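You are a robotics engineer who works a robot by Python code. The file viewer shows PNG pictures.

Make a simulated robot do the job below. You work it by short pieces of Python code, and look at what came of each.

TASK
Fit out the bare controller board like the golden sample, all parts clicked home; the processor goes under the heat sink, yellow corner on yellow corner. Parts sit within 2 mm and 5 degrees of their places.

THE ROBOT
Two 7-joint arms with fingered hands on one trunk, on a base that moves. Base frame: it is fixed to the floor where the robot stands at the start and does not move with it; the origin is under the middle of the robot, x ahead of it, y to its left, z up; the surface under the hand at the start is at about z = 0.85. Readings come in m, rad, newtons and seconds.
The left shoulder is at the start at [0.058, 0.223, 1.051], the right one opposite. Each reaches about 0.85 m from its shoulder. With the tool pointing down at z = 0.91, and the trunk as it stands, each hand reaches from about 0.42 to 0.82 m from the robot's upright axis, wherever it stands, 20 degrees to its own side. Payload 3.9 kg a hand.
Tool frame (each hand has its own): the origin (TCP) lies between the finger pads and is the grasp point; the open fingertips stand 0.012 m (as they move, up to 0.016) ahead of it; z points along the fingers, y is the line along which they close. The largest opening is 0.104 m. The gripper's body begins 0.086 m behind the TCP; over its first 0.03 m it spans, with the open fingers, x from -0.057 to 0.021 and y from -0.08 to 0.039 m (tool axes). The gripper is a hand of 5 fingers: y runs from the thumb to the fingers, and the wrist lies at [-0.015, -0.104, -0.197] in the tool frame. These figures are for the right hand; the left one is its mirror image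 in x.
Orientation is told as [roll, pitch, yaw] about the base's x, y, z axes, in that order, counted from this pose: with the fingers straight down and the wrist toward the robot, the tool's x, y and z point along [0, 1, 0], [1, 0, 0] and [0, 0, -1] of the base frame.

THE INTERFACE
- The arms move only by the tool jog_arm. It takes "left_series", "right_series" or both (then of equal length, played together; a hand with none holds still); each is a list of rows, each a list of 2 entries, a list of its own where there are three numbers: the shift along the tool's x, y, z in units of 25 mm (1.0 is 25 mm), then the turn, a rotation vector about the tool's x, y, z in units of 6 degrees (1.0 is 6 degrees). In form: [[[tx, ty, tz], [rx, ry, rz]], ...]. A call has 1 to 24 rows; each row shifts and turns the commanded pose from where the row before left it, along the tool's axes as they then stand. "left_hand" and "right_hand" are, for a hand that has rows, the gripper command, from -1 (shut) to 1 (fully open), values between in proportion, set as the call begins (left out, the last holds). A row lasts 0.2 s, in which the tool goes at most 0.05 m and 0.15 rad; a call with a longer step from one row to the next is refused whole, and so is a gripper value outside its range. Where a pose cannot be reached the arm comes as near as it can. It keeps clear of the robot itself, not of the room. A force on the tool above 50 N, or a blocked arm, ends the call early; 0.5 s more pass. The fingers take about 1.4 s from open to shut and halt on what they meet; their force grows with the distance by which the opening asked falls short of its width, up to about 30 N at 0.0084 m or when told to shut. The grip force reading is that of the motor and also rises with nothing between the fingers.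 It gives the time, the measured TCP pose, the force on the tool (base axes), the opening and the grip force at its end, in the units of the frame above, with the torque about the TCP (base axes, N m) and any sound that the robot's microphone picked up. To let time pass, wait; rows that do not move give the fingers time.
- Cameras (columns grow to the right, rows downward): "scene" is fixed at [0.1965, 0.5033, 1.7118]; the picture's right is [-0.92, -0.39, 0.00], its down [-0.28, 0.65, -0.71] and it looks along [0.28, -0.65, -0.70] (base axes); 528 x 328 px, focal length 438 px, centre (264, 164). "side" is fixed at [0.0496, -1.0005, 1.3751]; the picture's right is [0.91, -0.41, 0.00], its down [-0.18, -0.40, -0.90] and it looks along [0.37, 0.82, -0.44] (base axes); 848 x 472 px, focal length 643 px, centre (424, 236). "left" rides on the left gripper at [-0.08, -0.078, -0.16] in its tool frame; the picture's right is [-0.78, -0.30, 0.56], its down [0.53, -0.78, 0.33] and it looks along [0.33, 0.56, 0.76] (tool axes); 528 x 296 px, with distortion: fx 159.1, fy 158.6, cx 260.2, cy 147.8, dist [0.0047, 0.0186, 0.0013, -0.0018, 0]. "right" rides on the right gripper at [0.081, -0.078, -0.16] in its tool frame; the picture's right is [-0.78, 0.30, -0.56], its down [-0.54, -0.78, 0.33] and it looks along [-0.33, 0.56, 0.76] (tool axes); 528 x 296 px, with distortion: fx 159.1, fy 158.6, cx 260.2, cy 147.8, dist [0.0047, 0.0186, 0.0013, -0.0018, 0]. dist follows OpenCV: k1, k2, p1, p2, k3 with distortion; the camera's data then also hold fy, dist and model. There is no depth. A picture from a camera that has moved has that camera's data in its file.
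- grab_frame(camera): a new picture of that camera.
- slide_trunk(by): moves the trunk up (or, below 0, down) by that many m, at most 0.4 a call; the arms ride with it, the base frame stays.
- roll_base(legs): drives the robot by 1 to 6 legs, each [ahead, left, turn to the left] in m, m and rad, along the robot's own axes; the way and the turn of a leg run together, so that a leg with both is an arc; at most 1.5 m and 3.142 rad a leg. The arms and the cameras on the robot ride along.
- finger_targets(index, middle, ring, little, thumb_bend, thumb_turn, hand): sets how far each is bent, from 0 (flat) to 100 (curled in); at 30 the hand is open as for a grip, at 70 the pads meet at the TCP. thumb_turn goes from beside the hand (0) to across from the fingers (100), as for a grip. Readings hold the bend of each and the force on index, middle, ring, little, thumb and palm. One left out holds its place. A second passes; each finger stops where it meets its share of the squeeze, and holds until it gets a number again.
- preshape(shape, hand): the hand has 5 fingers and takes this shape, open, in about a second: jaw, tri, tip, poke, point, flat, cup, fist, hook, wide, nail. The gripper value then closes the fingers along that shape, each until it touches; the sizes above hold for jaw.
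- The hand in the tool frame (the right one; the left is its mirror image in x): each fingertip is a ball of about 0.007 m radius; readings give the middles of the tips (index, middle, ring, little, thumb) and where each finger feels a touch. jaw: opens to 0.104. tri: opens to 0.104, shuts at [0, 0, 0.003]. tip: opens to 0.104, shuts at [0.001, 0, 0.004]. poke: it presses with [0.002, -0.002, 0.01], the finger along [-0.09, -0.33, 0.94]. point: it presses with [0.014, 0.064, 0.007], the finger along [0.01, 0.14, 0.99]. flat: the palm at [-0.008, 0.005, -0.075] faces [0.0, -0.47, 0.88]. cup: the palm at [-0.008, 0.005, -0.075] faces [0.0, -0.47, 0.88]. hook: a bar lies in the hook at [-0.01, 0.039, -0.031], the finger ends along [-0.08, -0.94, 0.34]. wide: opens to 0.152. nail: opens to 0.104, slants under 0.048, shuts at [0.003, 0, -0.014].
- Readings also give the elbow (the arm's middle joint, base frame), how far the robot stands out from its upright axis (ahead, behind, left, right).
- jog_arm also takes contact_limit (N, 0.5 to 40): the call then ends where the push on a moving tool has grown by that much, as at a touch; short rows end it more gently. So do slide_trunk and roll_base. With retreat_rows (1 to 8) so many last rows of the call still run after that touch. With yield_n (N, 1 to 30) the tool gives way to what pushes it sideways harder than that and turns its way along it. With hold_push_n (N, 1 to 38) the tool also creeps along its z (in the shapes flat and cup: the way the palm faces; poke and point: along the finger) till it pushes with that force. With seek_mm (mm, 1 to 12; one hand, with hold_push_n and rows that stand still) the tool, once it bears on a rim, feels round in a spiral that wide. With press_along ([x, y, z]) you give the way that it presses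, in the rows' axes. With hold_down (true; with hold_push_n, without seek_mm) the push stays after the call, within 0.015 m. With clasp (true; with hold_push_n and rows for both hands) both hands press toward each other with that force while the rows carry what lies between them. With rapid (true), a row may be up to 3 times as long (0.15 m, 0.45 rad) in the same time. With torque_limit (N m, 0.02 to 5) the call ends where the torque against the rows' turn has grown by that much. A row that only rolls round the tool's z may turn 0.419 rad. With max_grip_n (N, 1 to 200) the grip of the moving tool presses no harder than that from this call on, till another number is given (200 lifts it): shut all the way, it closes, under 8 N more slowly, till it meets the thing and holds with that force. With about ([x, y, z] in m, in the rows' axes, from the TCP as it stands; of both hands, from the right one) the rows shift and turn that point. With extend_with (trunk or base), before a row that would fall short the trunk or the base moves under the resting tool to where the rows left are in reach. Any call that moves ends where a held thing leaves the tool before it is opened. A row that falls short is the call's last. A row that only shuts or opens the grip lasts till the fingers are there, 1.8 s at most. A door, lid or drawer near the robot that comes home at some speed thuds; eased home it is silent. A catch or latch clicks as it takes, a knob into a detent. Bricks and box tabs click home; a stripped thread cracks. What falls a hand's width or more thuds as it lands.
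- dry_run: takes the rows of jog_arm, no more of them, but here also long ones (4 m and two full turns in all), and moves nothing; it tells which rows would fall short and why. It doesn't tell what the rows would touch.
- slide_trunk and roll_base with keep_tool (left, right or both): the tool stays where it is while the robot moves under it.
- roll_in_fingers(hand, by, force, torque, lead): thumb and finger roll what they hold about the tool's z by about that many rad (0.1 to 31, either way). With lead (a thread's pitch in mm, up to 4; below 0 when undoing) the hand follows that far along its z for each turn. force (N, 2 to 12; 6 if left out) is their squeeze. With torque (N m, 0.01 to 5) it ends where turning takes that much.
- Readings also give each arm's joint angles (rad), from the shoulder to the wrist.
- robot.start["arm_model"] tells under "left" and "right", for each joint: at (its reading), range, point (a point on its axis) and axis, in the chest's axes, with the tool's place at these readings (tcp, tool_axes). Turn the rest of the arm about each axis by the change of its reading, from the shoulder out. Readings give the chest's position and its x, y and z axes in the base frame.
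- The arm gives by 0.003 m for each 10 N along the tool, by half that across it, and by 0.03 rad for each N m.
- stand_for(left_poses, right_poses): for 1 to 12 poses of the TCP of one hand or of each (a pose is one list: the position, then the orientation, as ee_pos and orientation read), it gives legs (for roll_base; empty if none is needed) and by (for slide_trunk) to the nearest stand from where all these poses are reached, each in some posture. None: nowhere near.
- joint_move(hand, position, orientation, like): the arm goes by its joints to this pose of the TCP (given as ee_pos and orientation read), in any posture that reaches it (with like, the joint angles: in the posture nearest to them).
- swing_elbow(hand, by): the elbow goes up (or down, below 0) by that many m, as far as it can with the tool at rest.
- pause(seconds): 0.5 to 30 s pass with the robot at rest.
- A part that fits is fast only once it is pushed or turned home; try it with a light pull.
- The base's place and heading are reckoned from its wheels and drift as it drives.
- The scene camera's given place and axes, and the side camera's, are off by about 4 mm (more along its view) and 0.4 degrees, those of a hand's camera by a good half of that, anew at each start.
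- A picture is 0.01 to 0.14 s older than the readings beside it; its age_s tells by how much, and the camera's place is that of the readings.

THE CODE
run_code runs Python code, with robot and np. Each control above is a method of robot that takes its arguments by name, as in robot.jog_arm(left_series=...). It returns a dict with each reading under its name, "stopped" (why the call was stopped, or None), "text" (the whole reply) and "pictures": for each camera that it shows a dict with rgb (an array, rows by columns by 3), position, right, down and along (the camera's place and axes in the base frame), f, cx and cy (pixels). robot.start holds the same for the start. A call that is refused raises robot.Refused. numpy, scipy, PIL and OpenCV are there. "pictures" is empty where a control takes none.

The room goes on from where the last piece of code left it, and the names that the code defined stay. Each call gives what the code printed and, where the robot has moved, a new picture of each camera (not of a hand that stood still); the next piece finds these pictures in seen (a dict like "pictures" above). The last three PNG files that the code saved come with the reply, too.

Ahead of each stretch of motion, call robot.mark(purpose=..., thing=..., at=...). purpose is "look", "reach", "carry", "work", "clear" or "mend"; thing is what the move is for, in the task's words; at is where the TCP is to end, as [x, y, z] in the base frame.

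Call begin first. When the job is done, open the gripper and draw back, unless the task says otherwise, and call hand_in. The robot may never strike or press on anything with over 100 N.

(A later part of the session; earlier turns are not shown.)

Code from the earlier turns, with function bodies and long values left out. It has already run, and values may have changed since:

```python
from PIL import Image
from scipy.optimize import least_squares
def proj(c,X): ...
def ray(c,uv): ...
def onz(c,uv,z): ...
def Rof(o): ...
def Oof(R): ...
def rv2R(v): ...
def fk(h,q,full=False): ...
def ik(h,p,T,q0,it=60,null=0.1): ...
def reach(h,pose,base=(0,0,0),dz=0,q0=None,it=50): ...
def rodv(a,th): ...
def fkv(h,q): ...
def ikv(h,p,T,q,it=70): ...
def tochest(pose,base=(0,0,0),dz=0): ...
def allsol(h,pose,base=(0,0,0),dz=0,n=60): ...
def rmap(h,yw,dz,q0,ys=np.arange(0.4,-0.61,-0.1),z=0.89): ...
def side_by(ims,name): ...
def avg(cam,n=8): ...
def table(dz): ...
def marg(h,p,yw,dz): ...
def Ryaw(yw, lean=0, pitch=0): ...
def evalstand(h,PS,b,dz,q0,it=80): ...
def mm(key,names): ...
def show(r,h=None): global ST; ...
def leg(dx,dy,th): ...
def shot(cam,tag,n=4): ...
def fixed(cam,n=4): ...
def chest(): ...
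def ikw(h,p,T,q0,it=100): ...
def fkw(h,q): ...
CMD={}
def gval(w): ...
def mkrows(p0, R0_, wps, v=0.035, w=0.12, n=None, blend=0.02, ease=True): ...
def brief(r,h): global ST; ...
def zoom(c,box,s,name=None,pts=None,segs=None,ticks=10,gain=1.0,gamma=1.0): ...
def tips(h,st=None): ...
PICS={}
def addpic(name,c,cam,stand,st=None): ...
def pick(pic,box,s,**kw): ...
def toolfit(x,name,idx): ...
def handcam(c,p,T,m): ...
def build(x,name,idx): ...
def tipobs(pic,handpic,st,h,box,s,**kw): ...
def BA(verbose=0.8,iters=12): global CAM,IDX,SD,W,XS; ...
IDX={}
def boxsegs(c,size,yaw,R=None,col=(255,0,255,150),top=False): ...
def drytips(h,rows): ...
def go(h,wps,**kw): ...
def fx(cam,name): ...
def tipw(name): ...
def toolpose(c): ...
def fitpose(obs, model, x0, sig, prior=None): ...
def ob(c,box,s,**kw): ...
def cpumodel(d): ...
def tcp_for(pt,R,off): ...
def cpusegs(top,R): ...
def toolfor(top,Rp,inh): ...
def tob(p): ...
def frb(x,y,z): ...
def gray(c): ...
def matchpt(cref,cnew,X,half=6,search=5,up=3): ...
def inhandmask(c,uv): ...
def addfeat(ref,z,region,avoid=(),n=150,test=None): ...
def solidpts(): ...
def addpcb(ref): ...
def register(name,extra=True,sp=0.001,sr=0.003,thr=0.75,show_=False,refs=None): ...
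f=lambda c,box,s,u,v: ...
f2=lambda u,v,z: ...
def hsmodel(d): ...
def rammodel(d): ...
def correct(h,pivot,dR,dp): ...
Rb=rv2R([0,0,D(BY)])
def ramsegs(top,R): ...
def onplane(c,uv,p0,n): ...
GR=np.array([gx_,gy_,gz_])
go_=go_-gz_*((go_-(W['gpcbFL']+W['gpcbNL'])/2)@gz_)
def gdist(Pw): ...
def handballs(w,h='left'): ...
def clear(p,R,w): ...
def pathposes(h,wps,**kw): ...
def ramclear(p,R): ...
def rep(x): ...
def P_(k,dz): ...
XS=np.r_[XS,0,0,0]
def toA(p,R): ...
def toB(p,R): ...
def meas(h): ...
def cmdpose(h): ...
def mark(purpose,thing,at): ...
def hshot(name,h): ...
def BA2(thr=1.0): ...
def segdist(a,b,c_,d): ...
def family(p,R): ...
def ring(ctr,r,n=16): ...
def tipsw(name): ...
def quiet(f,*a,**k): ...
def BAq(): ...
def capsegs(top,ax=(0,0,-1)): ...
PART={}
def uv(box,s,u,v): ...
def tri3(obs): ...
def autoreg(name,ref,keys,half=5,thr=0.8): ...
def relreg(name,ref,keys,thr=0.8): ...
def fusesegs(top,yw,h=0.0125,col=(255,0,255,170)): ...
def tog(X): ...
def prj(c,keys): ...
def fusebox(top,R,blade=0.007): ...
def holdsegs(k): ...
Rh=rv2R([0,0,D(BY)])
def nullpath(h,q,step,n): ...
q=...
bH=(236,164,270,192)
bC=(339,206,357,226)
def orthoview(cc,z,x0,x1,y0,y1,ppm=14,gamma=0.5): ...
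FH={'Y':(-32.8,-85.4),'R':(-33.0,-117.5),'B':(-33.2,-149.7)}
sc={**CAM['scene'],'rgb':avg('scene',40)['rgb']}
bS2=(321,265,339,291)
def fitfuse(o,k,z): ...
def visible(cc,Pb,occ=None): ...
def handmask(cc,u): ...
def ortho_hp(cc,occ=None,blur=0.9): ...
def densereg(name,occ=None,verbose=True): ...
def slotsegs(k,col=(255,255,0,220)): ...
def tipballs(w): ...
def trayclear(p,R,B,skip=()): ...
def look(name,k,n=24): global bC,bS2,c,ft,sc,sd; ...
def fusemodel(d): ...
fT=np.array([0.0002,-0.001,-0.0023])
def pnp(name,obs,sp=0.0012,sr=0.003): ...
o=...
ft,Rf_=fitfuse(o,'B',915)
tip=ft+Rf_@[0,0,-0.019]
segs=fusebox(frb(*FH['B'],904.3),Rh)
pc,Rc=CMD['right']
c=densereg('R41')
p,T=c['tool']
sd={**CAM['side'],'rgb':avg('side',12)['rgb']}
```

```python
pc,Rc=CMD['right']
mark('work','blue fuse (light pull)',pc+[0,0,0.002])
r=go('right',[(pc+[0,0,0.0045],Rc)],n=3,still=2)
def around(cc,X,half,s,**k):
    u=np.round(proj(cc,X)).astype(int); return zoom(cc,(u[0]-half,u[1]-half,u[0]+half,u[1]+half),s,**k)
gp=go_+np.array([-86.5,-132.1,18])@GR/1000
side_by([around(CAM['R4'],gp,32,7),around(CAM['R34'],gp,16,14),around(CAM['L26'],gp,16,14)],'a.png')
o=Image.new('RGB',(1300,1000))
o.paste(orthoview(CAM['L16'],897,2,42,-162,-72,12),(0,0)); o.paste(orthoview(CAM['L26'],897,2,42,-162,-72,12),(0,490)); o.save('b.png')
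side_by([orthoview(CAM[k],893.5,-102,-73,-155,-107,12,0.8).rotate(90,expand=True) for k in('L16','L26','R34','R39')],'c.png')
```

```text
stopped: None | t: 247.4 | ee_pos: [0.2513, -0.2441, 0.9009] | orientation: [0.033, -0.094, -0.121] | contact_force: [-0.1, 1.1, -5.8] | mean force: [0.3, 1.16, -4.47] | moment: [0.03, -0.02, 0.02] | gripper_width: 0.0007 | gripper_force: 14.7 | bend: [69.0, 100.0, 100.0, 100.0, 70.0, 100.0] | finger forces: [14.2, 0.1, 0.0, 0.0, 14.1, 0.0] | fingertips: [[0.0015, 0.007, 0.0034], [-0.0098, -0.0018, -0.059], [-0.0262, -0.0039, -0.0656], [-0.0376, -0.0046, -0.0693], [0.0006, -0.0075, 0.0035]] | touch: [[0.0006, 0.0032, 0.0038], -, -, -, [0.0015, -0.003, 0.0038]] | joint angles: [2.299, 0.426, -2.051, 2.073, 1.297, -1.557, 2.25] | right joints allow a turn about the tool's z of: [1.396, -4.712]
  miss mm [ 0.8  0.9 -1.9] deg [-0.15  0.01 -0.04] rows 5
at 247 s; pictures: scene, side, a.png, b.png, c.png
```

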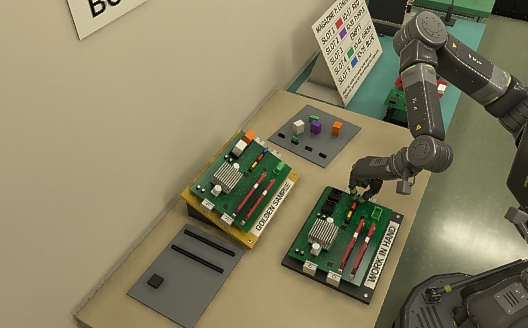

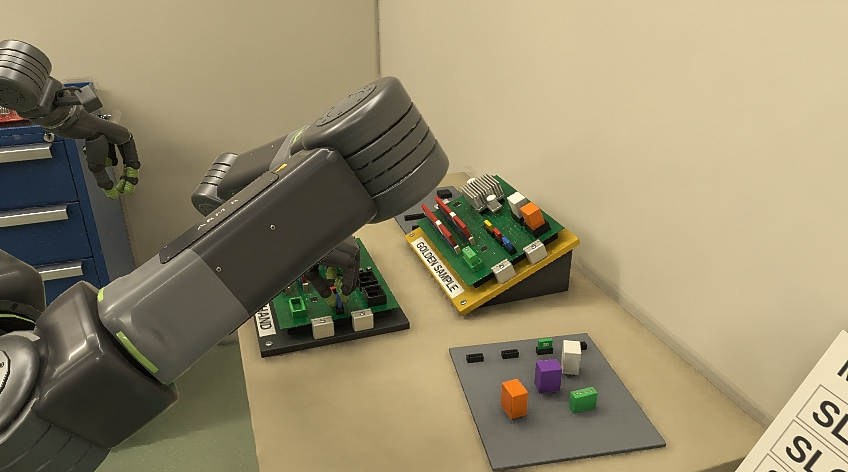

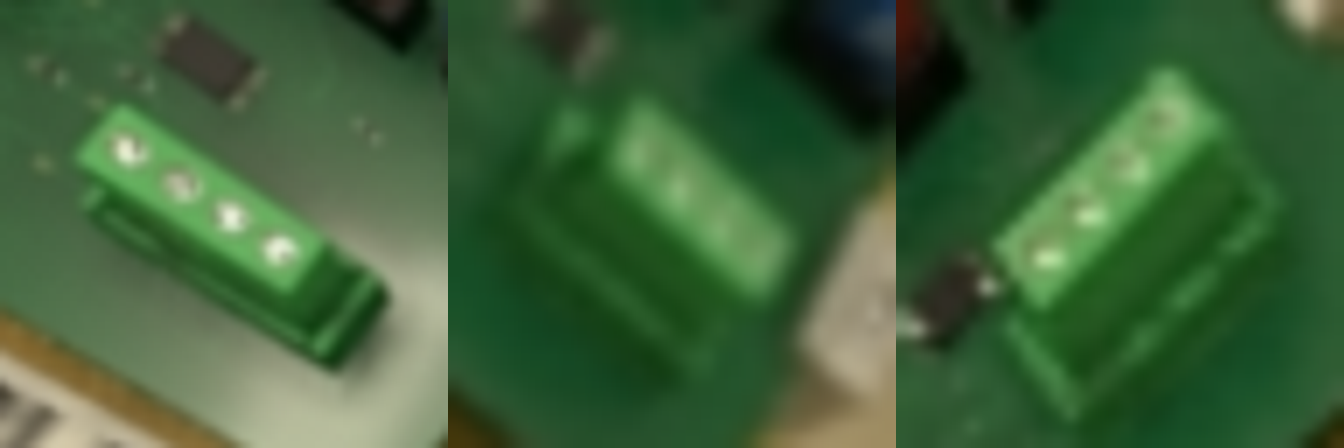

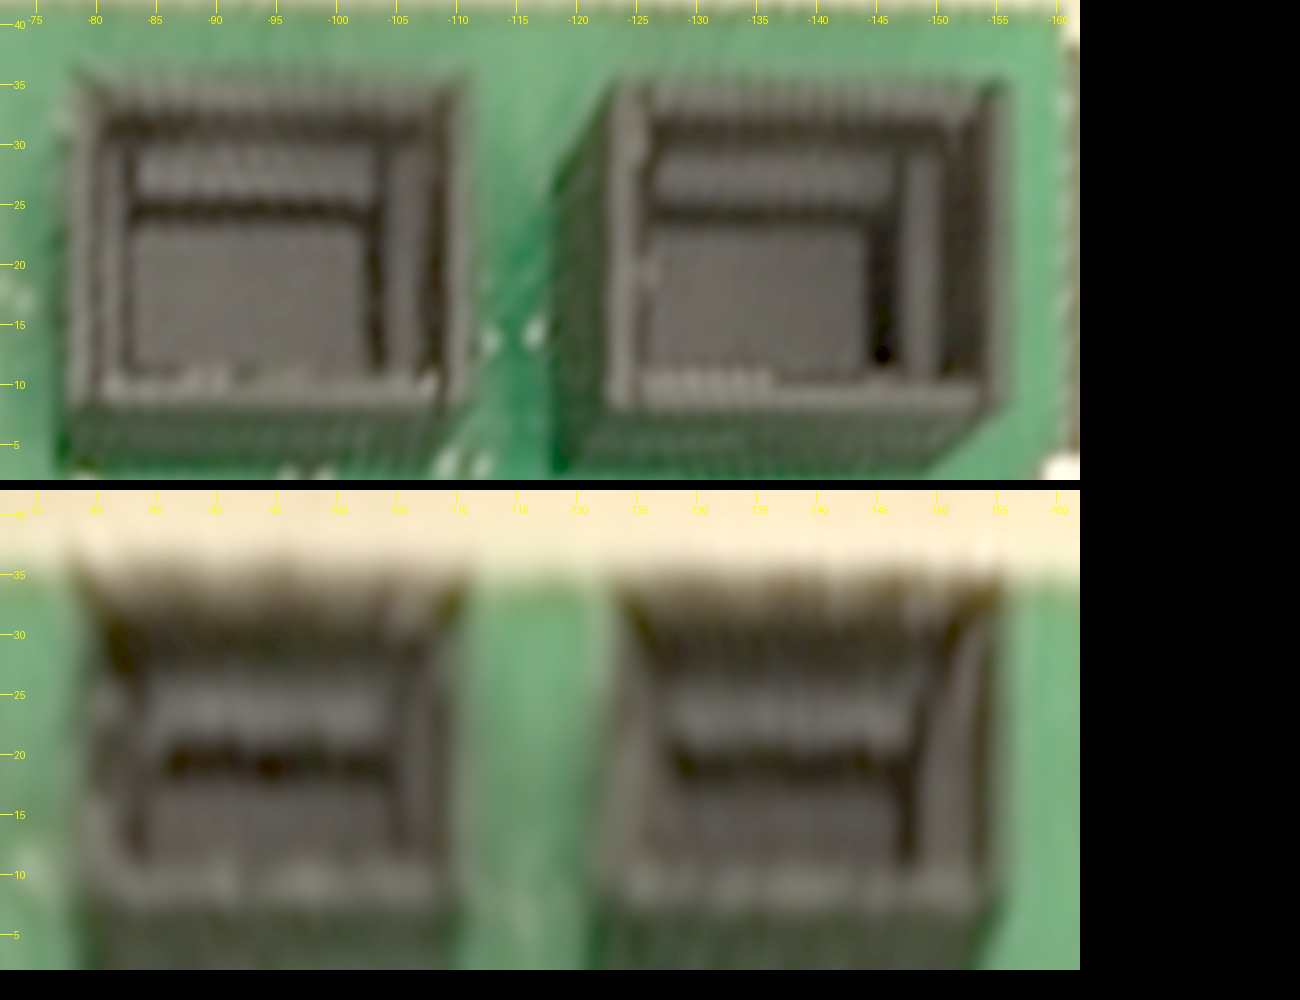

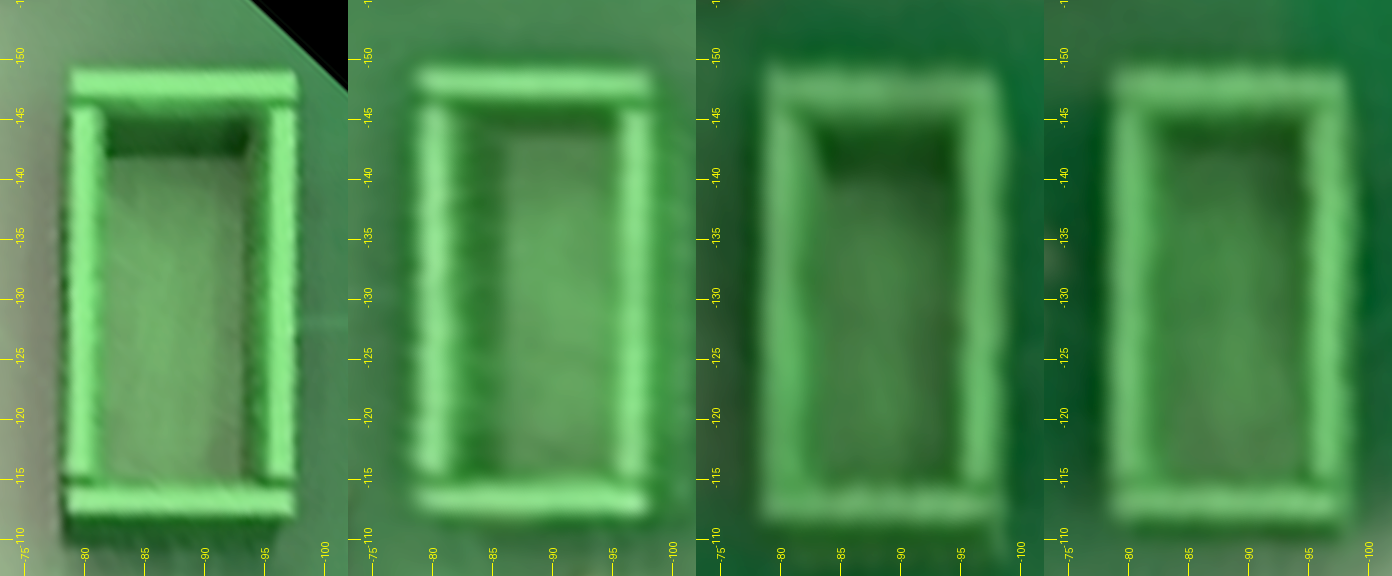

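```python
import inspect
from PIL import Image
for cam in ['scene','side','right']:
    r=robot.grab_frame(camera=cam)
    im=Image.fromarray(r['pictures'][cam]['rgb'])
    im=im.resize((im.width*2,im.height*2),Image.LANCZOS)
    im.save(f'cur_{cam}.png')
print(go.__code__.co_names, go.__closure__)
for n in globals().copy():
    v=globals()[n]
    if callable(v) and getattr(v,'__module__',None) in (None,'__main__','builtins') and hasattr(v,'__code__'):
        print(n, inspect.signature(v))
```

```text
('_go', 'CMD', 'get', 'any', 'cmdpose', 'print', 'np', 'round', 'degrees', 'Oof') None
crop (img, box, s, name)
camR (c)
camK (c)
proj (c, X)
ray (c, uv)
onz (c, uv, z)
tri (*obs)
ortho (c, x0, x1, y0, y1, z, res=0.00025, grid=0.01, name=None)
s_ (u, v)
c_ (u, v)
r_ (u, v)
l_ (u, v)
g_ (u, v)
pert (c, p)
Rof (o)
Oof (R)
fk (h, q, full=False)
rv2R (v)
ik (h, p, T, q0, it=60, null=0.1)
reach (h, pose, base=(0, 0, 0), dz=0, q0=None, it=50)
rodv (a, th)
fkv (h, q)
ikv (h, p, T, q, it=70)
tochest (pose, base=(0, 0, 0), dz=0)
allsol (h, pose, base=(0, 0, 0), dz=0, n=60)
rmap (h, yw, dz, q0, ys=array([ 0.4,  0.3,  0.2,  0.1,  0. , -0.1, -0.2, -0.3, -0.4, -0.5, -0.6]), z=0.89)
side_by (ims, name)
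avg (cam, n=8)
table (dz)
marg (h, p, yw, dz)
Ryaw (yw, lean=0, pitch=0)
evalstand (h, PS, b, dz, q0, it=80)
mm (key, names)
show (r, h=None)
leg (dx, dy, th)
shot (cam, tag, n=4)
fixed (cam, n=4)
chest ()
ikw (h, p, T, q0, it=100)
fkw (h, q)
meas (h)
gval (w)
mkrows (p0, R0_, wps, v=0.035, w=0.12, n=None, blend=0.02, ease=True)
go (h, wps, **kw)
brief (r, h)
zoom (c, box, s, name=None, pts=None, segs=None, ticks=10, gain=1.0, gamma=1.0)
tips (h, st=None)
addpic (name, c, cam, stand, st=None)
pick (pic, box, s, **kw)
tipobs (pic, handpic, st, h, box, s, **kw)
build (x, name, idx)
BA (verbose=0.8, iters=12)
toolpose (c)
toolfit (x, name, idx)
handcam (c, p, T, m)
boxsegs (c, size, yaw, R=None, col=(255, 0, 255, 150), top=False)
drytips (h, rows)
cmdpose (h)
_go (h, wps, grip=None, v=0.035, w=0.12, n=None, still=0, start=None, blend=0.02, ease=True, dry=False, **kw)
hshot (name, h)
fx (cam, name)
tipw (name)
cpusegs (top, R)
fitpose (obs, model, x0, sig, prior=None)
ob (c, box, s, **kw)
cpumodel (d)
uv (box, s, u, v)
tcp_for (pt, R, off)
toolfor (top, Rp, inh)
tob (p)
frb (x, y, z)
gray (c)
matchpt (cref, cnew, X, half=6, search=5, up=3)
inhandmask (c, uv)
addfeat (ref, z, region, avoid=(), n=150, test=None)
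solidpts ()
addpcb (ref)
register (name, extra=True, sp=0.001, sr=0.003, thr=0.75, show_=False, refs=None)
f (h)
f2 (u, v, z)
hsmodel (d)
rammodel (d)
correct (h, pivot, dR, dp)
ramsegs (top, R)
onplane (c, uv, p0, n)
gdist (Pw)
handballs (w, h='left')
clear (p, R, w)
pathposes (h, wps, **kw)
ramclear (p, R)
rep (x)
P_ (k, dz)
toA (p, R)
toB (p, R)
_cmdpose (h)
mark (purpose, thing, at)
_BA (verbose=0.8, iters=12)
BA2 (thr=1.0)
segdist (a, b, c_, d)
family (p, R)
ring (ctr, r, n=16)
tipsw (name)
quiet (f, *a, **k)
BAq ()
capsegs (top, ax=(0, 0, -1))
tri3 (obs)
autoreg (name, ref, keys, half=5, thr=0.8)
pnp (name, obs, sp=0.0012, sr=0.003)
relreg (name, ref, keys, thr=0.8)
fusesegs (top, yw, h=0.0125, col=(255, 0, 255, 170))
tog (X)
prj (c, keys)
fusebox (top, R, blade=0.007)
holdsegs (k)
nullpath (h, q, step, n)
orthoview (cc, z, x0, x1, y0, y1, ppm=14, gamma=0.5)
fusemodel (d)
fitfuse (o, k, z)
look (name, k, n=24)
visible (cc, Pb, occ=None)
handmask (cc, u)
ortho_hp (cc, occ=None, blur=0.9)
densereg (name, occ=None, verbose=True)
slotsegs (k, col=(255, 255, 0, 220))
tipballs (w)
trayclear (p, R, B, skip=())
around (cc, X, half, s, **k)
at 247 s; pictures: cur_scene.png, cur_side.png, cur_right.png
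```

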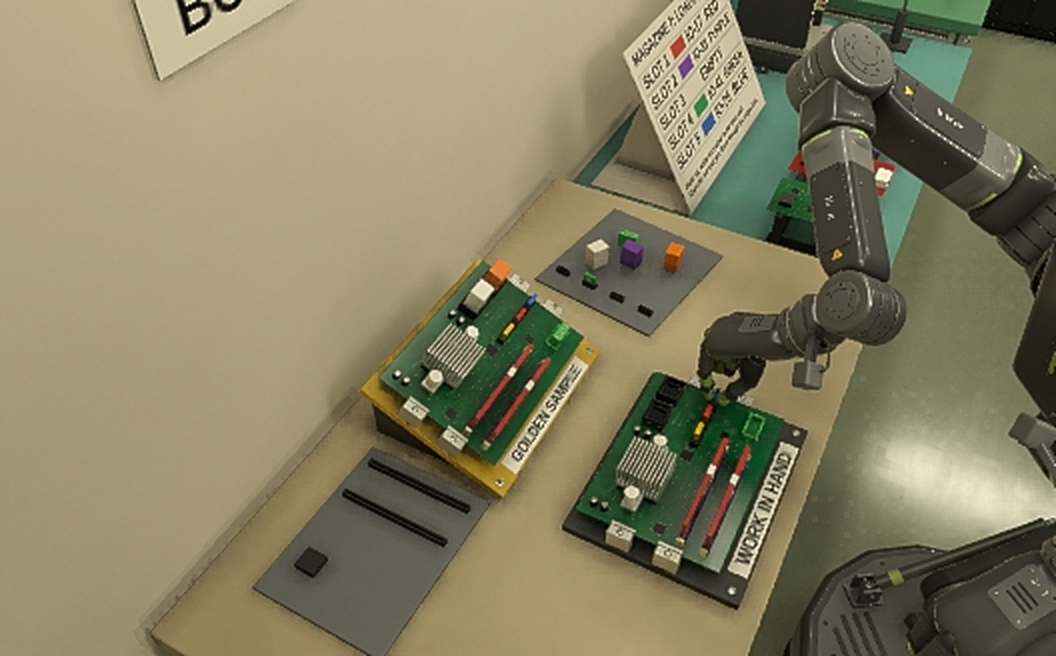

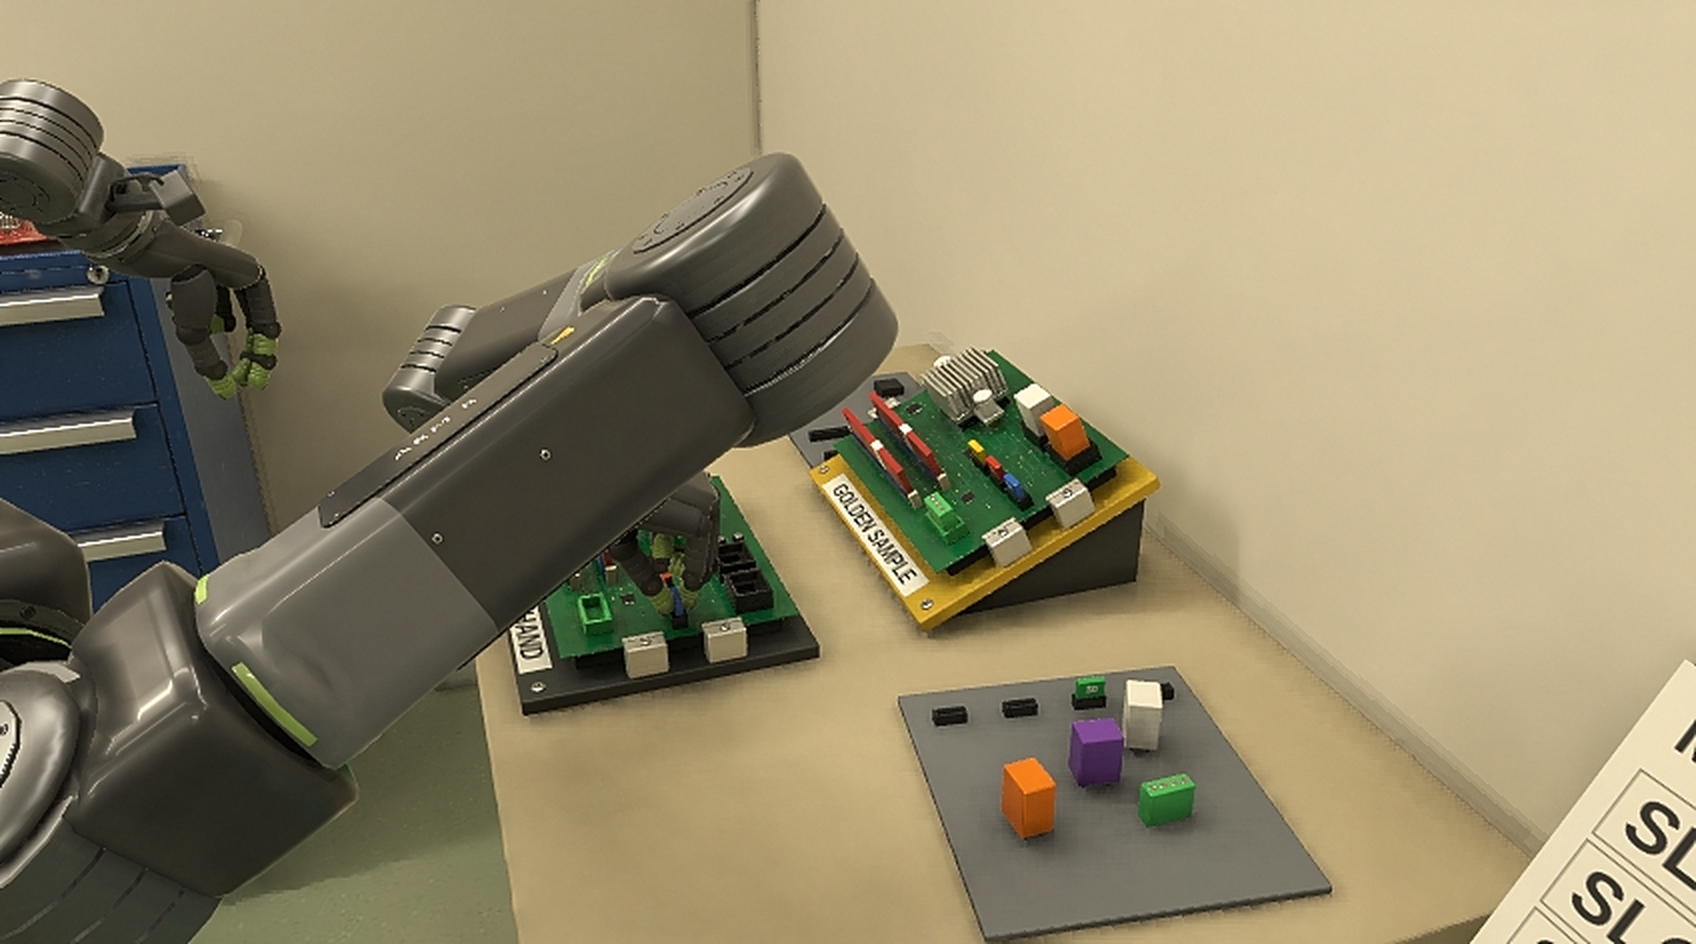

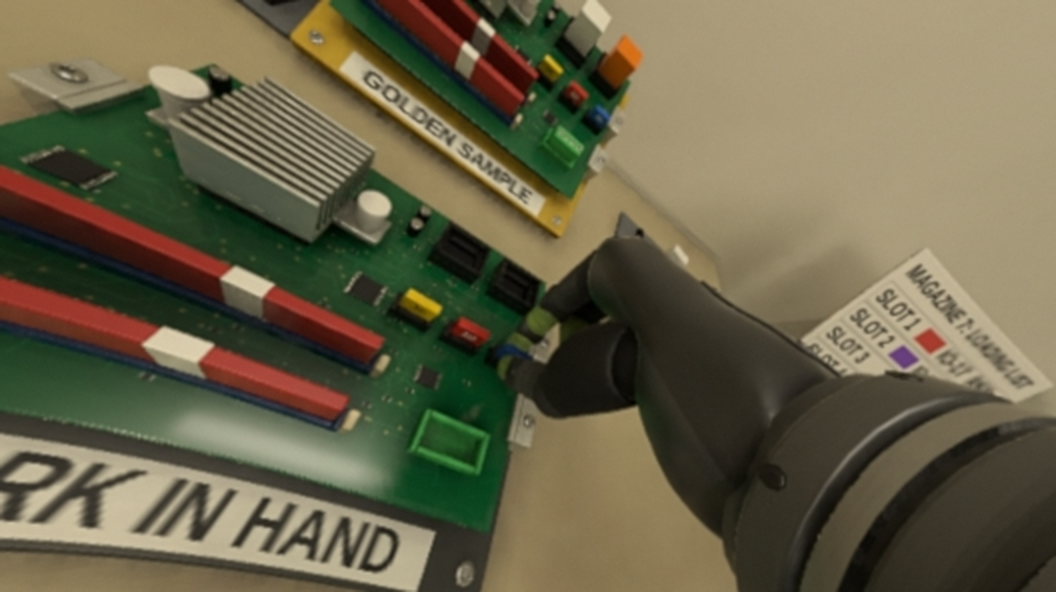

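```python
np.set_printoptions(precision=4,suppress=True,linewidth=160)
print(tipballs(0.02))
st=ST if isinstance(ST,dict) else None
print(type(ST), list(ST.keys()) if st else '')
print(ST['text'] if 'text' in ST else '')
B=tipballs(0.024)
c=PART['plug']['c']; yw=PART['plug']['yaw']
for dx in [0,0.003,0.006]:
  for lean in [0,-5,5,-10,10]:
    R=Ryaw(yw,lean)
    p=c+np.array([0,0,-0.006])-R[:,0]*dx
    print(dx,lean,np.degrees(Oof(R)).round(1),trayclear(p,R,B,skip=('plug',)))
```

```text
[   9.       30.      -78.       10.    ]
 [  -9.       -5.      -50.        8.    ]
 [  -9.       -3.5714  -48.1429    8.    ]
 [  -9.       -2.1429  -46.2857    8.    ]
 [  -9.       -0.7143  -44.4286    8.    ]
 [  -9.        0.7143  -42.5714    8.    ]
 [  -9.        2.1429  -40.7143    8.    ]
 [  -9.        3.5714  -38.8571    8.    ]
 [  -9.        5.      -37.        8.    ]
 [  -9.        5.      -37.        8.    ]
 [  -9.        8.      -37.2857    8.1429]
 [  -9.       11.      -37.5714    8.2857]
 [  -9.       14.      -37.8571    8.4286]
 [  -9.       17.      -38.1429    8.5714]
 [  -9.       20.      -38.4286    8.7143]
 [  -9.       23.      -38.7143    8.8571]
 [  -9.       26.      -39.        9.    ]
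 [  -9.       26.      -39.        9.    ]
 [  -9.       26.2857  -44.8571    9.1429]
 [  -9.       26.5714  -50.7143    9.2857]
 [  -9.       26.8571  -56.5714    9.4286]
 [  -9.       27.1429  -62.4286    9.5714]
 [  -9.       27.4286  -68.2857    9.7143]
 [  -9.       27.7143  -74.1429    9.8571]
 [  -9.       28.      -80.       10.    ]
 [ -26.       -5.      -50.        8.    ]
 [ -26.       -3.5714  -48.1429    8.    ]
 [ -26.       -2.1429  -46.2857    8.    ]
 [ -26.       -0.7143  -44.4286    8.    ]
 [ -26.        0.7143  -42.5714    8.    ]
 [ -26.        2.1429  -40.7143    8.    ]
 [ -26.        3.5714  -38.8571    8.    ]
 [ -26.        5.      -37.        8.    ]
 [ -26.        5.      -37.        8.    ]
 [ -26.        8.      -37.2857    8.1429]
 [ -26.       11.      -37.5714    8.2857]
 [ -26.       14.      -37.8571    8.4286]
 [ -26.       17.      -38.1429    8.5714]
 [ -26.       20.      -38.4286    8.7143]
 [ -26.       23.      -38.7143    8.8571]
 [ -26.       26.      -39.        9.    ]
 [ -26.       26.      -39.        9.    ]
 [ -26.       26.2857  -44.8571    9.1429]
 [ -26.       26.5714  -50.7143    9.2857]
 [ -26.       26.8571  -56.5714    9.4286]
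 [ -26.       27.1429  -62.4286    9.5714]
 [ -26.       27.4286  -68.2857    9.7143]
 [ -26.       27.7143  -74.1429    9.8571]
 [ -26.       28.      -80.       10.    ]
 [ -41.       -5.      -50.        8.    ]
 [ -41.       -3.5714  -48.1429    8.    ]
 [ -41.       -2.1429  -46.2857    8.    ]
 [ -41.       -0.7143  -44.4286    8.    ]
 [ -41.        0.7143  -42.5714    8.    ]
 [ -41.        2.1429  -40.7143    8.    ]
 [ -41.        3.5714  -38.8571    8.    ]
 [ -41.        5.      -37.        8.    ]
 [ -41.        5.      -37.        8.    ]
 [ -41.        8.      -37.2857    8.1429]
 [ -41.       11.      -37.5714    8.2857]
 [ -41.       14.      -37.8571    8.4286]
 [ -41.       17.      -38.1429    8.5714]
 [ -41.       20.      -38.4286    8.7143]
 [ -41.       23.      -38.7143    8.8571]
 [ -41.       26.      -39.        9.    ]
 [ -41.       26.      -39.        9.    ]
 [ -41.       26.2857  -44.8571    9.1429]
 [ -41.       26.5714  -50.7143    9.2857]
 [ -41.       26.8571  -56.5714    9.4286]
 [ -41.       27.1429  -62.4286    9.5714]
 [ -41.       27.4286  -68.2857    9.7143]
 [ -41.       27.7143  -74.1429    9.8571]
 [ -41.       28.      -80.       10.    ]
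 [   8.       20.      -90.       16.    ]
 [   8.       10.7143  -93.7143   16.1429]
 [   8.        1.4286  -97.4286   16.2857]
 [   8.       -7.8571 -101.1429   16.4286]
 [   8.      -17.1429 -104.8571   16.5714]
 [   8.      -26.4286 -108.5714   16.7143]
 [   8.      -35.7143 -112.2857   16.8571]
 [   8.      -45.     -116.       17.    ]
 [ -15.       20.      -90.       16.    ]
 [ -15.       10.7143  -93.7143   16.1429]
 [ -15.        1.4286  -97.4286   16.2857]
 [ -15.       -7.8571 -101.1429   16.4286]
 [ -15.      -17.1429 -104.8571   16.5714]
 [ -15.      -26.4286 -108.5714   16.7143]
 [ -15.      -35.7143 -112.2857   16.8571]
 [ -15.      -45.     -116.       17.    ]
 [ -40.       20.      -90.       16.    ]
 [ -40.       10.7143  -93.7143   16.1429]
 [ -40.        1.4286  -97.4286   16.2857]
 [ -40.       -7.8571 -101.1429   16.4286]
 [ -40.      -17.1429 -104.8571   16.5714]
 [ -40.      -26.4286 -108.5714   16.7143]
 [ -40.      -35.7143 -112.2857   16.8571]
 [ -40.      -45.     -116.       17.    ]]
<class 'dict'> ['stopped', 'text', 't', 'left_ee_pos', 'left_orientation', 'left_contact_force', 'left_moment', 'left_gripper_width', 'left_gripper_force', 'left_shape', 'left_bend', 'left_finger forces', 'left_fingertips', 'left_joint angles', 'left_elbow', 'right_ee_pos', 'right_orientation', 'right_contact_force', 'right_moment', 'right_gripper_width', 'right_gripper_force', 'right_shape', 'right_bend', 'right_finger forces', 'right_fingertips', 'right_joint angles', 'right_elbow', 'trunk travel left (down, up)', 'robot x, y, heading', 'stands out', 'chest position', 'chest axes', 'cut short', 'pictures', "right joints allow a turn about the tool's z of", 'left_mean force', 'right_mean force', 'right_touch', 'stopped in row 10 (right hand)', 'heard', 'stopped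 in row 7 (right hand)', 'stopped in row 6 (right hand)', 'stopped in row 8 (right hand)', 'stopped in row 9 (right hand)']
t: 247.4
left_ee_pos: [-0.0078, 0.0619, 0.9972]
left_orientation: [-0.003, -0.003, 0.754]
left_contact_force: [-0.3, 0.4, -0.2]
left_mean force: [0.02, 0.21, -0.17]
left_moment: [0.02, 0.0, 0.02]
left_gripper_width: 0.008
left_gripper_force: 0.1
left_shape: tri
left_bend: [66.0, 66.0, 95.0, 96.0, 67.0, 100.0]
left_finger forces: [0.0, 0.0, 0.0, 0.0, 0.1, 0.1]
left_fingertips: [[-0.0078, 0.0113, 0.0046], [0.0091, 0.0123, 0.0039], [0.0252, -0.0064, -0.0561], [0.037, -0.0081, -0.0624], [0.0003, -0.0132, 0.0023]]
left_joint angles: [2.501, 1.194, -1.84, 2.297, 1.442, -1.545, 1.286]
left_elbow: [-0.3561, 0.1472, 1.1443]
right_ee_pos: [0.2513, -0.2441, 0.9009]
right_orientation: [0.033, -0.094, -0.121]
right_contact_force: [-0.1, 1.1, -5.8]
right_mean force: [0.3, 1.16, -4.47]
right_moment: [0.03, -0.02, 0.02]
right_gripper_width: 0.0007
right_gripper_force: 14.7
right_shape: tip
right_bend: [69.0, 100.0, 100.0, 100.0, 70.0, 100.0]
right_finger forces: [14.2, 0.1, 0.0, 0.0, 14.1, 0.0]
right_fingertips: [[0.0015, 0.007, 0.0034], [-0.0098, -0.0018, -0.059], [-0.0262, -0.0039, -0.0656], [-0.0376, -0.0046, -0.0693], [0.0006, -0.0075, 0.0035]]
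right_touch: [[0.0006, 0.0032, 0.0038], -, -, -, [0.0015, -0.003, 0.0038]]
right_joint angles: [2.299, 0.426, -2.051, 2.073, 1.297, -1.557, 2.25]
right_elbow: [0.2205, -0.5188, 1.2034]
right joints allow a turn about the tool's z of: [1.396, -4.712]
trunk travel left (down, up): [-0.175, 0.217]
robot x, y, heading: [-0.232, -0.3869, 0.532]
stands out: [0.523, 0.424, 0.59, 0.413]
chest position: [-0.2135, -0.3729, 1.0565]
chest axes: [[0.8509, 0.4972, -0.1694], [-0.5047, 0.8633, -0.0011], [0.1457, 0.0864, 0.9855]]
0 0 [ 0.   0.  83.3] {'white': 16.4, 'purple': -0.9, 'orange': 58.6, 'fG': 67.3}
0 -5 [ 0.  -5.  83.3] {'white': 19.5, 'purple': 0.0, 'orange': 58.9, 'fG': 71.1}
0 5 [-0.   5.  83.3] {'white': 13.1, 'purple': -1.9, 'orange': 58.6, 'fG': 63.5}
0 -10 [  0.  -10.   83.3] {'white': 22.4, 'purple': 1.0, 'orange': 59.1, 'fG': 74.3}
0 10 [ 0.  10.  83.3] {'white': 10.2, 'purple': -3.1, 'orange': 58.7, 'fG': 60.0}
0.003 0 [ 0.   0.  83.3] {'white': 15.1, 'purple': 2.0, 'orange': 61.6, 'fG': 66.9}
0.003 -5 [ 0.  -5.  83.3] {'white': 18.3, 'purple': 3.0, 'orange': 61.8, 'fG': 70.8}
0.003 5 [-0.   5.  83.3] {'white': 11.6, 'purple': 1.0, 'orange': 61.5, 'fG': 63.1}
0.003 -10 [  0.  -10.   83.3] {'white': 21.1, 'purple': 3.8, 'orange': 62.1, 'fG': 73.9}
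0.003 10 [ 0.  10.  83.3] {'white': 8.5, 'purple': -0.2, 'orange': 61.6, 'fG': 59.7}
0.006 0 [ 0.   0.  83.3] {'white': 13.9, 'purple': 5.0, 'orange': 64.6, 'fG': 66.6}
0.006 -5 [ 0.  -5.  83.3] {'white': 17.1, 'purple': 5.9, 'orange': 64.8, 'fG': 70.5}
0.006 5 [-0.   5.  83.3] {'white': 10.4, 'purple': 3.9, 'orange': 64.5, 'fG': 62.8}
0.006 -10 [  0.  -10.   83.3] {'white': 19.9, 'purple': 6.6, 'orange': 65.1, 'fG': 73.6}
0.006 10 [ 0.  10.  83.3] {'white': 7.1, 'purple': 2.6, 'orange': 64.6, 'fG': 59.3}
at 247 s; pictures: none, as the robot has not moved
```

```python
B=tipballs(0.021)
print(B[:56].round(1).tolist())
c=PART['plug']['c']; yw=PART['plug']['yaw']
Rg=Ryaw(yw-2,-4.5)
for dx in [0,0.002,0.003,0.004]:
    for dy in [0,0.001]:
        p=c+np.array([0,0,-0.0015])-Rg[:,0]*dx+Rg[:,1]*dy
        print(dx,dy,trayclear(p,Rg,B,skip=('plug',)))
pg=c+np.array([0,0,-0.0015])-Rg[:,0]*0.003+Rg[:,1]*0.0005
pc,Rc=CMD['right']
wps=[(pc+[0,0,0.04],Rc),(np.array([0.36,-0.41,0.955]),Ryaw(40,-4.5)),(pg+[0,0,0.055]-Rg[:,1]*0.003,Rg),(pg+[0,0,0.034],Rg)]
PP=pathposes('right',wps,v=0.04,w=0.13)
print(len(PP))
hb=handballs(0.021,'right'); print(np.array(hb).shape if not isinstance(hb,tuple) else [np.array(a).shape for a in hb])
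r=go('right',wps,v=0.04,w=0.13,dry=True)
print(r['text'] if isinstance(r,dict) else r)
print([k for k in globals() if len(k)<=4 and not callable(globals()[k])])
```

```text
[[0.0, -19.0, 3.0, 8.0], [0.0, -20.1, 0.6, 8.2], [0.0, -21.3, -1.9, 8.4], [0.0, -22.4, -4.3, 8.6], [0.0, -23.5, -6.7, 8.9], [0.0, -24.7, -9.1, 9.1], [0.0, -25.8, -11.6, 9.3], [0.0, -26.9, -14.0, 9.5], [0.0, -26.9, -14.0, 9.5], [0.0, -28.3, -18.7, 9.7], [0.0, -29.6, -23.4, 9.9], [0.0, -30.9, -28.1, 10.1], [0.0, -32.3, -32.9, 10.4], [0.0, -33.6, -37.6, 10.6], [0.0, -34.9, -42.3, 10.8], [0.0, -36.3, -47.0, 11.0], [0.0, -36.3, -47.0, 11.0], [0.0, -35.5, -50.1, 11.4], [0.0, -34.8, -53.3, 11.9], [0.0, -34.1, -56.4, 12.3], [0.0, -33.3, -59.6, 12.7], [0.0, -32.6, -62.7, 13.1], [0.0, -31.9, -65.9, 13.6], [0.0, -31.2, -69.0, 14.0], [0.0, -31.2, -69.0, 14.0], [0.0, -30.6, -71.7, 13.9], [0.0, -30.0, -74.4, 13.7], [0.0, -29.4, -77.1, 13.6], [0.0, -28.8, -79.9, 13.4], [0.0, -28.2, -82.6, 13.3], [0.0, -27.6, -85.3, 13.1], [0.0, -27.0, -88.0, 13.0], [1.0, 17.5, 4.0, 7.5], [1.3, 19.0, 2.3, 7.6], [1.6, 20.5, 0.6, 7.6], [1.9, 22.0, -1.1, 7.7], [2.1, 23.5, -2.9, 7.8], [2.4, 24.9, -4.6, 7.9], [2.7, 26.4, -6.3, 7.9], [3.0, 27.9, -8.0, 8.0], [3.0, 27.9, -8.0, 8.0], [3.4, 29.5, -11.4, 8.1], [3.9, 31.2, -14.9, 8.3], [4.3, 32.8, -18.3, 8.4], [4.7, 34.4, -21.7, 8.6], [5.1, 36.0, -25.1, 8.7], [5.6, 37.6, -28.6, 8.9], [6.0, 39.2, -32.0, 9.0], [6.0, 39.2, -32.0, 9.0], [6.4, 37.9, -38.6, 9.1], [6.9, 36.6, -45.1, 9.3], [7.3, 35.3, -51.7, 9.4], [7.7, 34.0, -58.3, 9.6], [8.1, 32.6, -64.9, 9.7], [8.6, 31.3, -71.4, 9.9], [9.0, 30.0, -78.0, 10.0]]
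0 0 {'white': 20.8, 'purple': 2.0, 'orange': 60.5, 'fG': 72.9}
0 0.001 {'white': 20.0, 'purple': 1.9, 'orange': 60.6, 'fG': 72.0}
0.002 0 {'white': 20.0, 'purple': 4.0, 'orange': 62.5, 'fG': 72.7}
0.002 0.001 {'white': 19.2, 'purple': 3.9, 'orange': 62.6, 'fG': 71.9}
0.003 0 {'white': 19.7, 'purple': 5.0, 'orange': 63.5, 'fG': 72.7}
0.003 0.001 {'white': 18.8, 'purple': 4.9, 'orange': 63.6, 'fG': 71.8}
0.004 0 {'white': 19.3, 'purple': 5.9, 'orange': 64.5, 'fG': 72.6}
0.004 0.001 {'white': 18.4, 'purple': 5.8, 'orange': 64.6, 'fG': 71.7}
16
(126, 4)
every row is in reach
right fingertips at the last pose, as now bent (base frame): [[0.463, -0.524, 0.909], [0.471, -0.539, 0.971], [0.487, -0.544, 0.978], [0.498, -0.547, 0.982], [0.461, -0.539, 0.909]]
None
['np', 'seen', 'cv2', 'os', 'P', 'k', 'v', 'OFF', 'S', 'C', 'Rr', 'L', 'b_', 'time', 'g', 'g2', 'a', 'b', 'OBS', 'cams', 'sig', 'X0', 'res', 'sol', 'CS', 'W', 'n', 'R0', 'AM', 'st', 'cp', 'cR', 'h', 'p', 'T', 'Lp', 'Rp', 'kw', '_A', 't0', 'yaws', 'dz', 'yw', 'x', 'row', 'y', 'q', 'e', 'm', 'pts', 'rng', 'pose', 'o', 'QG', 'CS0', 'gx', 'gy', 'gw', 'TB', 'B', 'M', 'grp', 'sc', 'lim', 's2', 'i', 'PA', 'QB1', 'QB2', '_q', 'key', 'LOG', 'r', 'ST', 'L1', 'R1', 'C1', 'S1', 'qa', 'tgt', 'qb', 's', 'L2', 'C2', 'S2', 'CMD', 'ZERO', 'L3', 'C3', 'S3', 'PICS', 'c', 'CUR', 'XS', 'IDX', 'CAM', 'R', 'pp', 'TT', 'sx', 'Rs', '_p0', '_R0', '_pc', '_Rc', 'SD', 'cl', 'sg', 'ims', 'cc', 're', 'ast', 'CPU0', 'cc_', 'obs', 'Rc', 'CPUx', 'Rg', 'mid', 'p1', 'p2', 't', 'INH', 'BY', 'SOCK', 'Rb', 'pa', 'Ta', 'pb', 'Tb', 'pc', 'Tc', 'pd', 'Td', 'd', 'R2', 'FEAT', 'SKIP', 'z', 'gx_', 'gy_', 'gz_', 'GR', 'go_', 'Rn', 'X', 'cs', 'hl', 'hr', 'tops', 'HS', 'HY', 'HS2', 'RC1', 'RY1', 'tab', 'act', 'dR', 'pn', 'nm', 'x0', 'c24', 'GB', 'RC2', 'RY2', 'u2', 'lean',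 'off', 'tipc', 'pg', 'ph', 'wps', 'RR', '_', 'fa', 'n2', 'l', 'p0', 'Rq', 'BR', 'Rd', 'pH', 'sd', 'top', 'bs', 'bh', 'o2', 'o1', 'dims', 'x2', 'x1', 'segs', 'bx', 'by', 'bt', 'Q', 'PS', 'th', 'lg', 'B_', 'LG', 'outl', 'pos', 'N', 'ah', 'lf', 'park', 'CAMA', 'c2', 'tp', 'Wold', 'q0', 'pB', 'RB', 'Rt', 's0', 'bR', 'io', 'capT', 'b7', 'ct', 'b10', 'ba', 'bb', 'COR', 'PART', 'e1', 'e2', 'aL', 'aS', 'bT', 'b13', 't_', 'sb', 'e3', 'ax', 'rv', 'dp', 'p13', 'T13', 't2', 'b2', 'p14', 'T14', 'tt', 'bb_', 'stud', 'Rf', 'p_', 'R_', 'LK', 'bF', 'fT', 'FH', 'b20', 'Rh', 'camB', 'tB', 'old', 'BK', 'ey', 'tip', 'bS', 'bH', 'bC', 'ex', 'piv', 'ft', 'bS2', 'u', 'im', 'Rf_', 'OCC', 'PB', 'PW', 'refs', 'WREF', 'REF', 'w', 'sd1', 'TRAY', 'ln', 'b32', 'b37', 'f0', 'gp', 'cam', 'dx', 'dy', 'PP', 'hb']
at 247 s; pictures: scene, side
```

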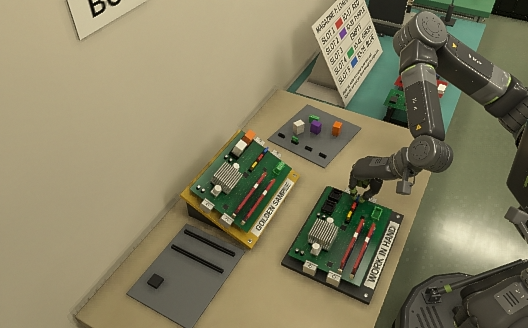

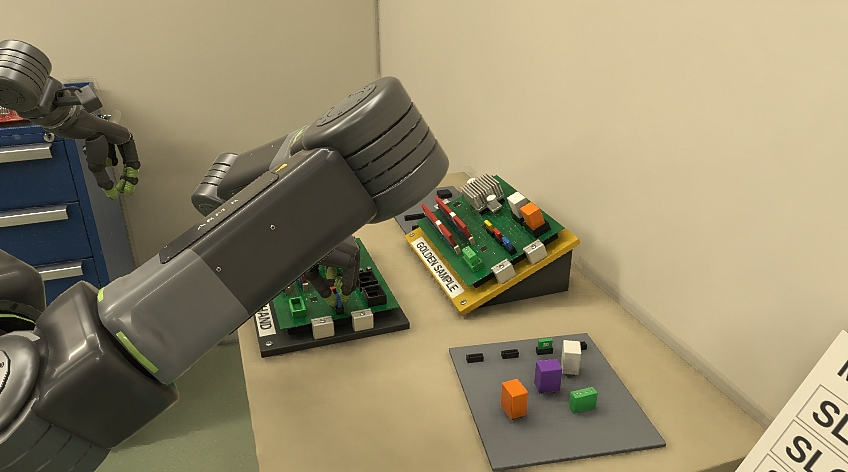

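```python
print(CAM.keys() if isinstance(CAM,dict) else type(CAM))
cs_=fx('scene','Sx42'); 
print(type(cs_))
sc_=PICS['Sx42'] if 'Sx42' in PICS else None
print(sc_.keys() if isinstance(sc_,dict) else sc_)
cS=cs_ if isinstance(cs_,dict) else None
bl=onz(cS,(690/2,212/2),0.85); br=onz(cS,(765/2,103/2),0.85)
print(bl,br)
tl=np.array([0.547,-0.742,1.064])
q=np.array(ST['right_joint angles'])
out=fkw('right',q); print(out)
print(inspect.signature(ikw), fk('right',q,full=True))
```

```text
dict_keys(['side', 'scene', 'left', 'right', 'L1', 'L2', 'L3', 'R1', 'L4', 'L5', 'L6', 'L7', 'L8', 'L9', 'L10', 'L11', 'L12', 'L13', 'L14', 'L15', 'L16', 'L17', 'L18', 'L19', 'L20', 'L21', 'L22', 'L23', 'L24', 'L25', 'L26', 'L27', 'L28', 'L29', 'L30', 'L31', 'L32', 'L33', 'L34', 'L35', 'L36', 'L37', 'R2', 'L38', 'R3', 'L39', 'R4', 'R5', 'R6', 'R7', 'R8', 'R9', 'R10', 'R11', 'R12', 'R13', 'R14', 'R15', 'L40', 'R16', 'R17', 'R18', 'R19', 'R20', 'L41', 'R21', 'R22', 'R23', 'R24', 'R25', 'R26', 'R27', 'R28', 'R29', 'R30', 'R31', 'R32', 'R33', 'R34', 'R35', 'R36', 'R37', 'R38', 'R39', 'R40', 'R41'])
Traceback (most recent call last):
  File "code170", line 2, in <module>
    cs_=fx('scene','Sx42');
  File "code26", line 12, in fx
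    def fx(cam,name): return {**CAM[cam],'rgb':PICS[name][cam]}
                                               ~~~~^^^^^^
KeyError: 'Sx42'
at 247 s; pictures: none, as the robot has not moved
```

```python
print(type(PICS), list(PICS.keys())[-5:], PICS['R41'].keys())
cS=fx('scene','R41')
bl=onz(cS,(690/2,212/2),0.85); br=onz(cS,(765/2,103/2),0.85)
print(bl,br)
q=np.array(ST['right_joint angles'])
print(fkw('right',q))
print(fk('right',q,full=True))
print(chest())
```

```text
<class 'dict'> ['R37', 'R38', 'R39', 'R40', 'R41'] dict_keys(['position', 'right', 'down', 'along', 'f', 'cx', 'cy', 'fy', 'dist', 'model', 'age_s', 'rgb', 'cam', 'tag', 'tcp', 'ori', 'stand', 'cmd', 'tipsT', 'side', 'scene', 'tp'])
[ 0.3925 -0.6681  0.85  ] [ 0.3487 -1.0608  0.85  ]
(array([ 0.2515, -0.2434,  0.9031]), array([[ 0.1177,  0.9882,  0.0988],
       [ 0.9924, -0.1205,  0.0223],
       [ 0.034 ,  0.0954, -0.9949]]), array([[-0.1038, -0.4848,  1.0508],
       [-0.0687, -0.5448,  1.051 ],
       [ 0.0173, -0.5415,  1.0986],
       [ 0.2193, -0.5142,  1.2055],
       [ 0.2006, -0.4229,  1.1726],
       [ 0.1271, -0.2501,  1.0888],
       [ 0.1641, -0.2531,  1.0483]]))
(array([ 0.4861, -0.1227, -0.0722]), array([[ 0.5879,  0.7648,  0.2637],
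       [ 0.7973, -0.6028, -0.0295],
       [ 0.1364,  0.2276, -0.9642]]), array([[ 0.0387, -0.152 ,  0.0007],
       [ 0.0387, -0.2215,  0.0008],
       [ 0.1054, -0.2621,  0.0605],
       [ 0.2727, -0.3406,  0.1977],
       [ 0.3079, -0.2523,  0.1705],
       [ 0.3454, -0.0659,  0.0921],
       [ 0.3823, -0.0871,  0.0573]]), array([[-0.0002, -1.    ,  0.0014],
       [ 0.6663, -0.0011, -0.7457],
       [ 0.679 , -0.4125,  0.6073],
       [-0.4485,  0.4219,  0.788 ],
       [ 0.1826,  0.9063, -0.3812],
       [ 0.721 ,  0.1402,  0.6786],
       [ 0.6708, -0.3863, -0.6331]]))
(array([-0.2135, -0.3729,  1.0565]), array([[ 0.8509, -0.5047,  0.1457],
       [ 0.4972,  0.8633,  0.0864],
       [-0.1694, -0.0011,  0.9855]]))
at 247 s; pictures: none, as the robot has not moved
```

```python
cD=fx('side','R41')
def rd(c,uv_):
    r=ray(c,uv_)
    return r
print(rd(cD,(845,330)))
def plane(c,a,b):
    ra=np.array(ray(c,a)); rb=np.array(ray(c,b))
    if ra.ndim==2: ra=ra[1]; rb=rb[1]
    n=np.cross(ra,rb); n/=np.linalg.norm(n)
    return np.array(c['position']),n
p1_,n1_=plane(cD,(845,330),(737.5,472))
E=[]
for uv_ in [(624/2,52/2),(657/2,132/2),(690/2,212/2)]:
    r_=np.array(ray(cS,uv_)); 
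    if r_.ndim==2: r_=r_[1]
    o_=np.array(cS['position']); t_=((p1_-o_)@n1_)/(r_@n1_)
    E.append(o_+t_*r_); print(E[-1])
SIGN=np.array([E[0]+(E[2]-E[0])*t+np.array([-0.1,-1,0])*s for t in np.linspace(0,1,30) for s in np.linspace(0,0.3,16)])
q=np.array(ST['right_joint angles'])
for (p,R) in list(PP)+[(pg,Rg)]:
    pB,RB=toB(p,R)
    o=ikw('right',pB,RB,q)
    q=o[0] if isinstance(o,tuple) else o
    J=fkw('right',q)[2]
    JA=np.array([toA(j,np.eye(3))[0] for j in J])
    dj=[np.linalg.norm(SIGN-j,axis=1).min() for j in JA[3:]]
    camp=p+R@np.array([0.081,-0.078,-0.16])
    Hw=p+(R@(B[:,:3].T/1000)).T
    print(p.round(3),np.round(dj,3),'cam',np.linalg.norm(SIGN-camp,axis=1).min().round(3),'gold',np.round((gdist(Hw)-B[:,3]/1000).min(),3), q.round(2))
```

```text
[ 0.7865  0.3999 -0.4707]
[ 0.547  -0.7412  1.0665]
[ 0.4778 -0.7333  0.9431]
[ 0.4019 -0.7247  0.8081]
[ 0.253 -0.248  0.918] [0.424 0.476 0.612 0.577] cam 0.659 gold 159.389 [ 2.34  0.43 -2.04  2.07  1.33 -1.56  2.23]
[ 0.257 -0.253  0.942] [0.424 0.475 0.613 0.578] cam 0.659 gold 167.409 [ 2.39  0.47 -2.02  2.07  1.37 -1.56  2.15]
[ 0.272 -0.276  0.945] [0.385 0.433 0.576 0.544] cam 0.629 gold 153.983 [ 2.35  0.63 -1.98  2.14  1.27 -1.54  1.97]
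[ 0.288 -0.3    0.947] [0.353 0.393 0.538 0.508] cam 0.597 gold 140.603 [ 2.3   0.8  -1.92  2.18  1.19 -1.5   1.77]
[ 0.304 -0.324  0.949] [0.333 0.361 0.499 0.473] cam 0.564 gold 131.303 [ 2.23  0.95 -1.84  2.2   1.15 -1.44  1.53]
[ 0.319 -0.348  0.95 ] [0.326 0.338 0.461 0.437] cam 0.529 gold 126.896 [ 2.17  1.09 -1.76  2.19  1.15 -1.36  1.28]
[ 0.335 -0.372  0.952] [0.327 0.324 0.422 0.402] cam 0.494 gold 127.84 [ 2.11  1.21 -1.69  2.15  1.21 -1.27  1.02]
[ 0.351 -0.396  0.954] [0.332 0.315 0.384 0.367] cam 0.458 gold 134.013 [ 2.06  1.3  -1.62  2.09  1.3  -1.19  0.75]
[ 0.367 -0.419  0.953] [0.338 0.309 0.345 0.331] cam 0.421 gold 142.858 [ 2.02  1.36 -1.58  2.01  1.43 -1.12  0.47]
[ 0.385 -0.442  0.95 ] [0.341 0.302 0.305 0.294] cam 0.382 gold 152.584 [ 1.97  1.4  -1.55  1.9   1.57 -1.08  0.17]
[ 0.402 -0.464  0.946] [0.341 0.293 0.265 0.258] cam 0.343 gold 162.875 [ 1.93  1.42 -1.52  1.78  1.73 -1.07 -0.12]
[ 0.419 -0.486  0.942] [0.339 0.282 0.225 0.223] cam 0.303 gold 175.601 [ 1.89  1.41 -1.49  1.63  1.88 -1.12 -0.4 ]
[ 0.436 -0.508  0.939] [0.332 0.269 0.187 0.188] cam 0.263 gold 189.702 [ 1.85  1.38 -1.47  1.47  2.01 -1.2  -0.67]
[ 0.454 -0.53   0.935] [0.322 0.253 0.149 0.154] cam 0.223 gold 204.641 [ 1.83  1.32 -1.45  1.28  2.1  -1.31 -0.91]
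[ 0.461 -0.538  0.924] [0.316 0.243 0.129 0.138] cam 0.202 gold 207.469 [ 1.79  1.29 -1.43  1.19  2.13 -1.35 -1.02]
[ 0.462 -0.537  0.913] [0.314 0.24  0.125 0.136] cam 0.198 gold 203.602 [ 1.75  1.3  -1.42  1.2   2.13 -1.33 -1.03]
[ 0.462 -0.537  0.879] [0.311 0.232 0.112 0.126] cam 0.184 gold 198.253 [ 1.66  1.31 -1.4   1.21  2.15 -1.26 -1.08]
at 247 s; pictures: none, as the robot has not moved
```

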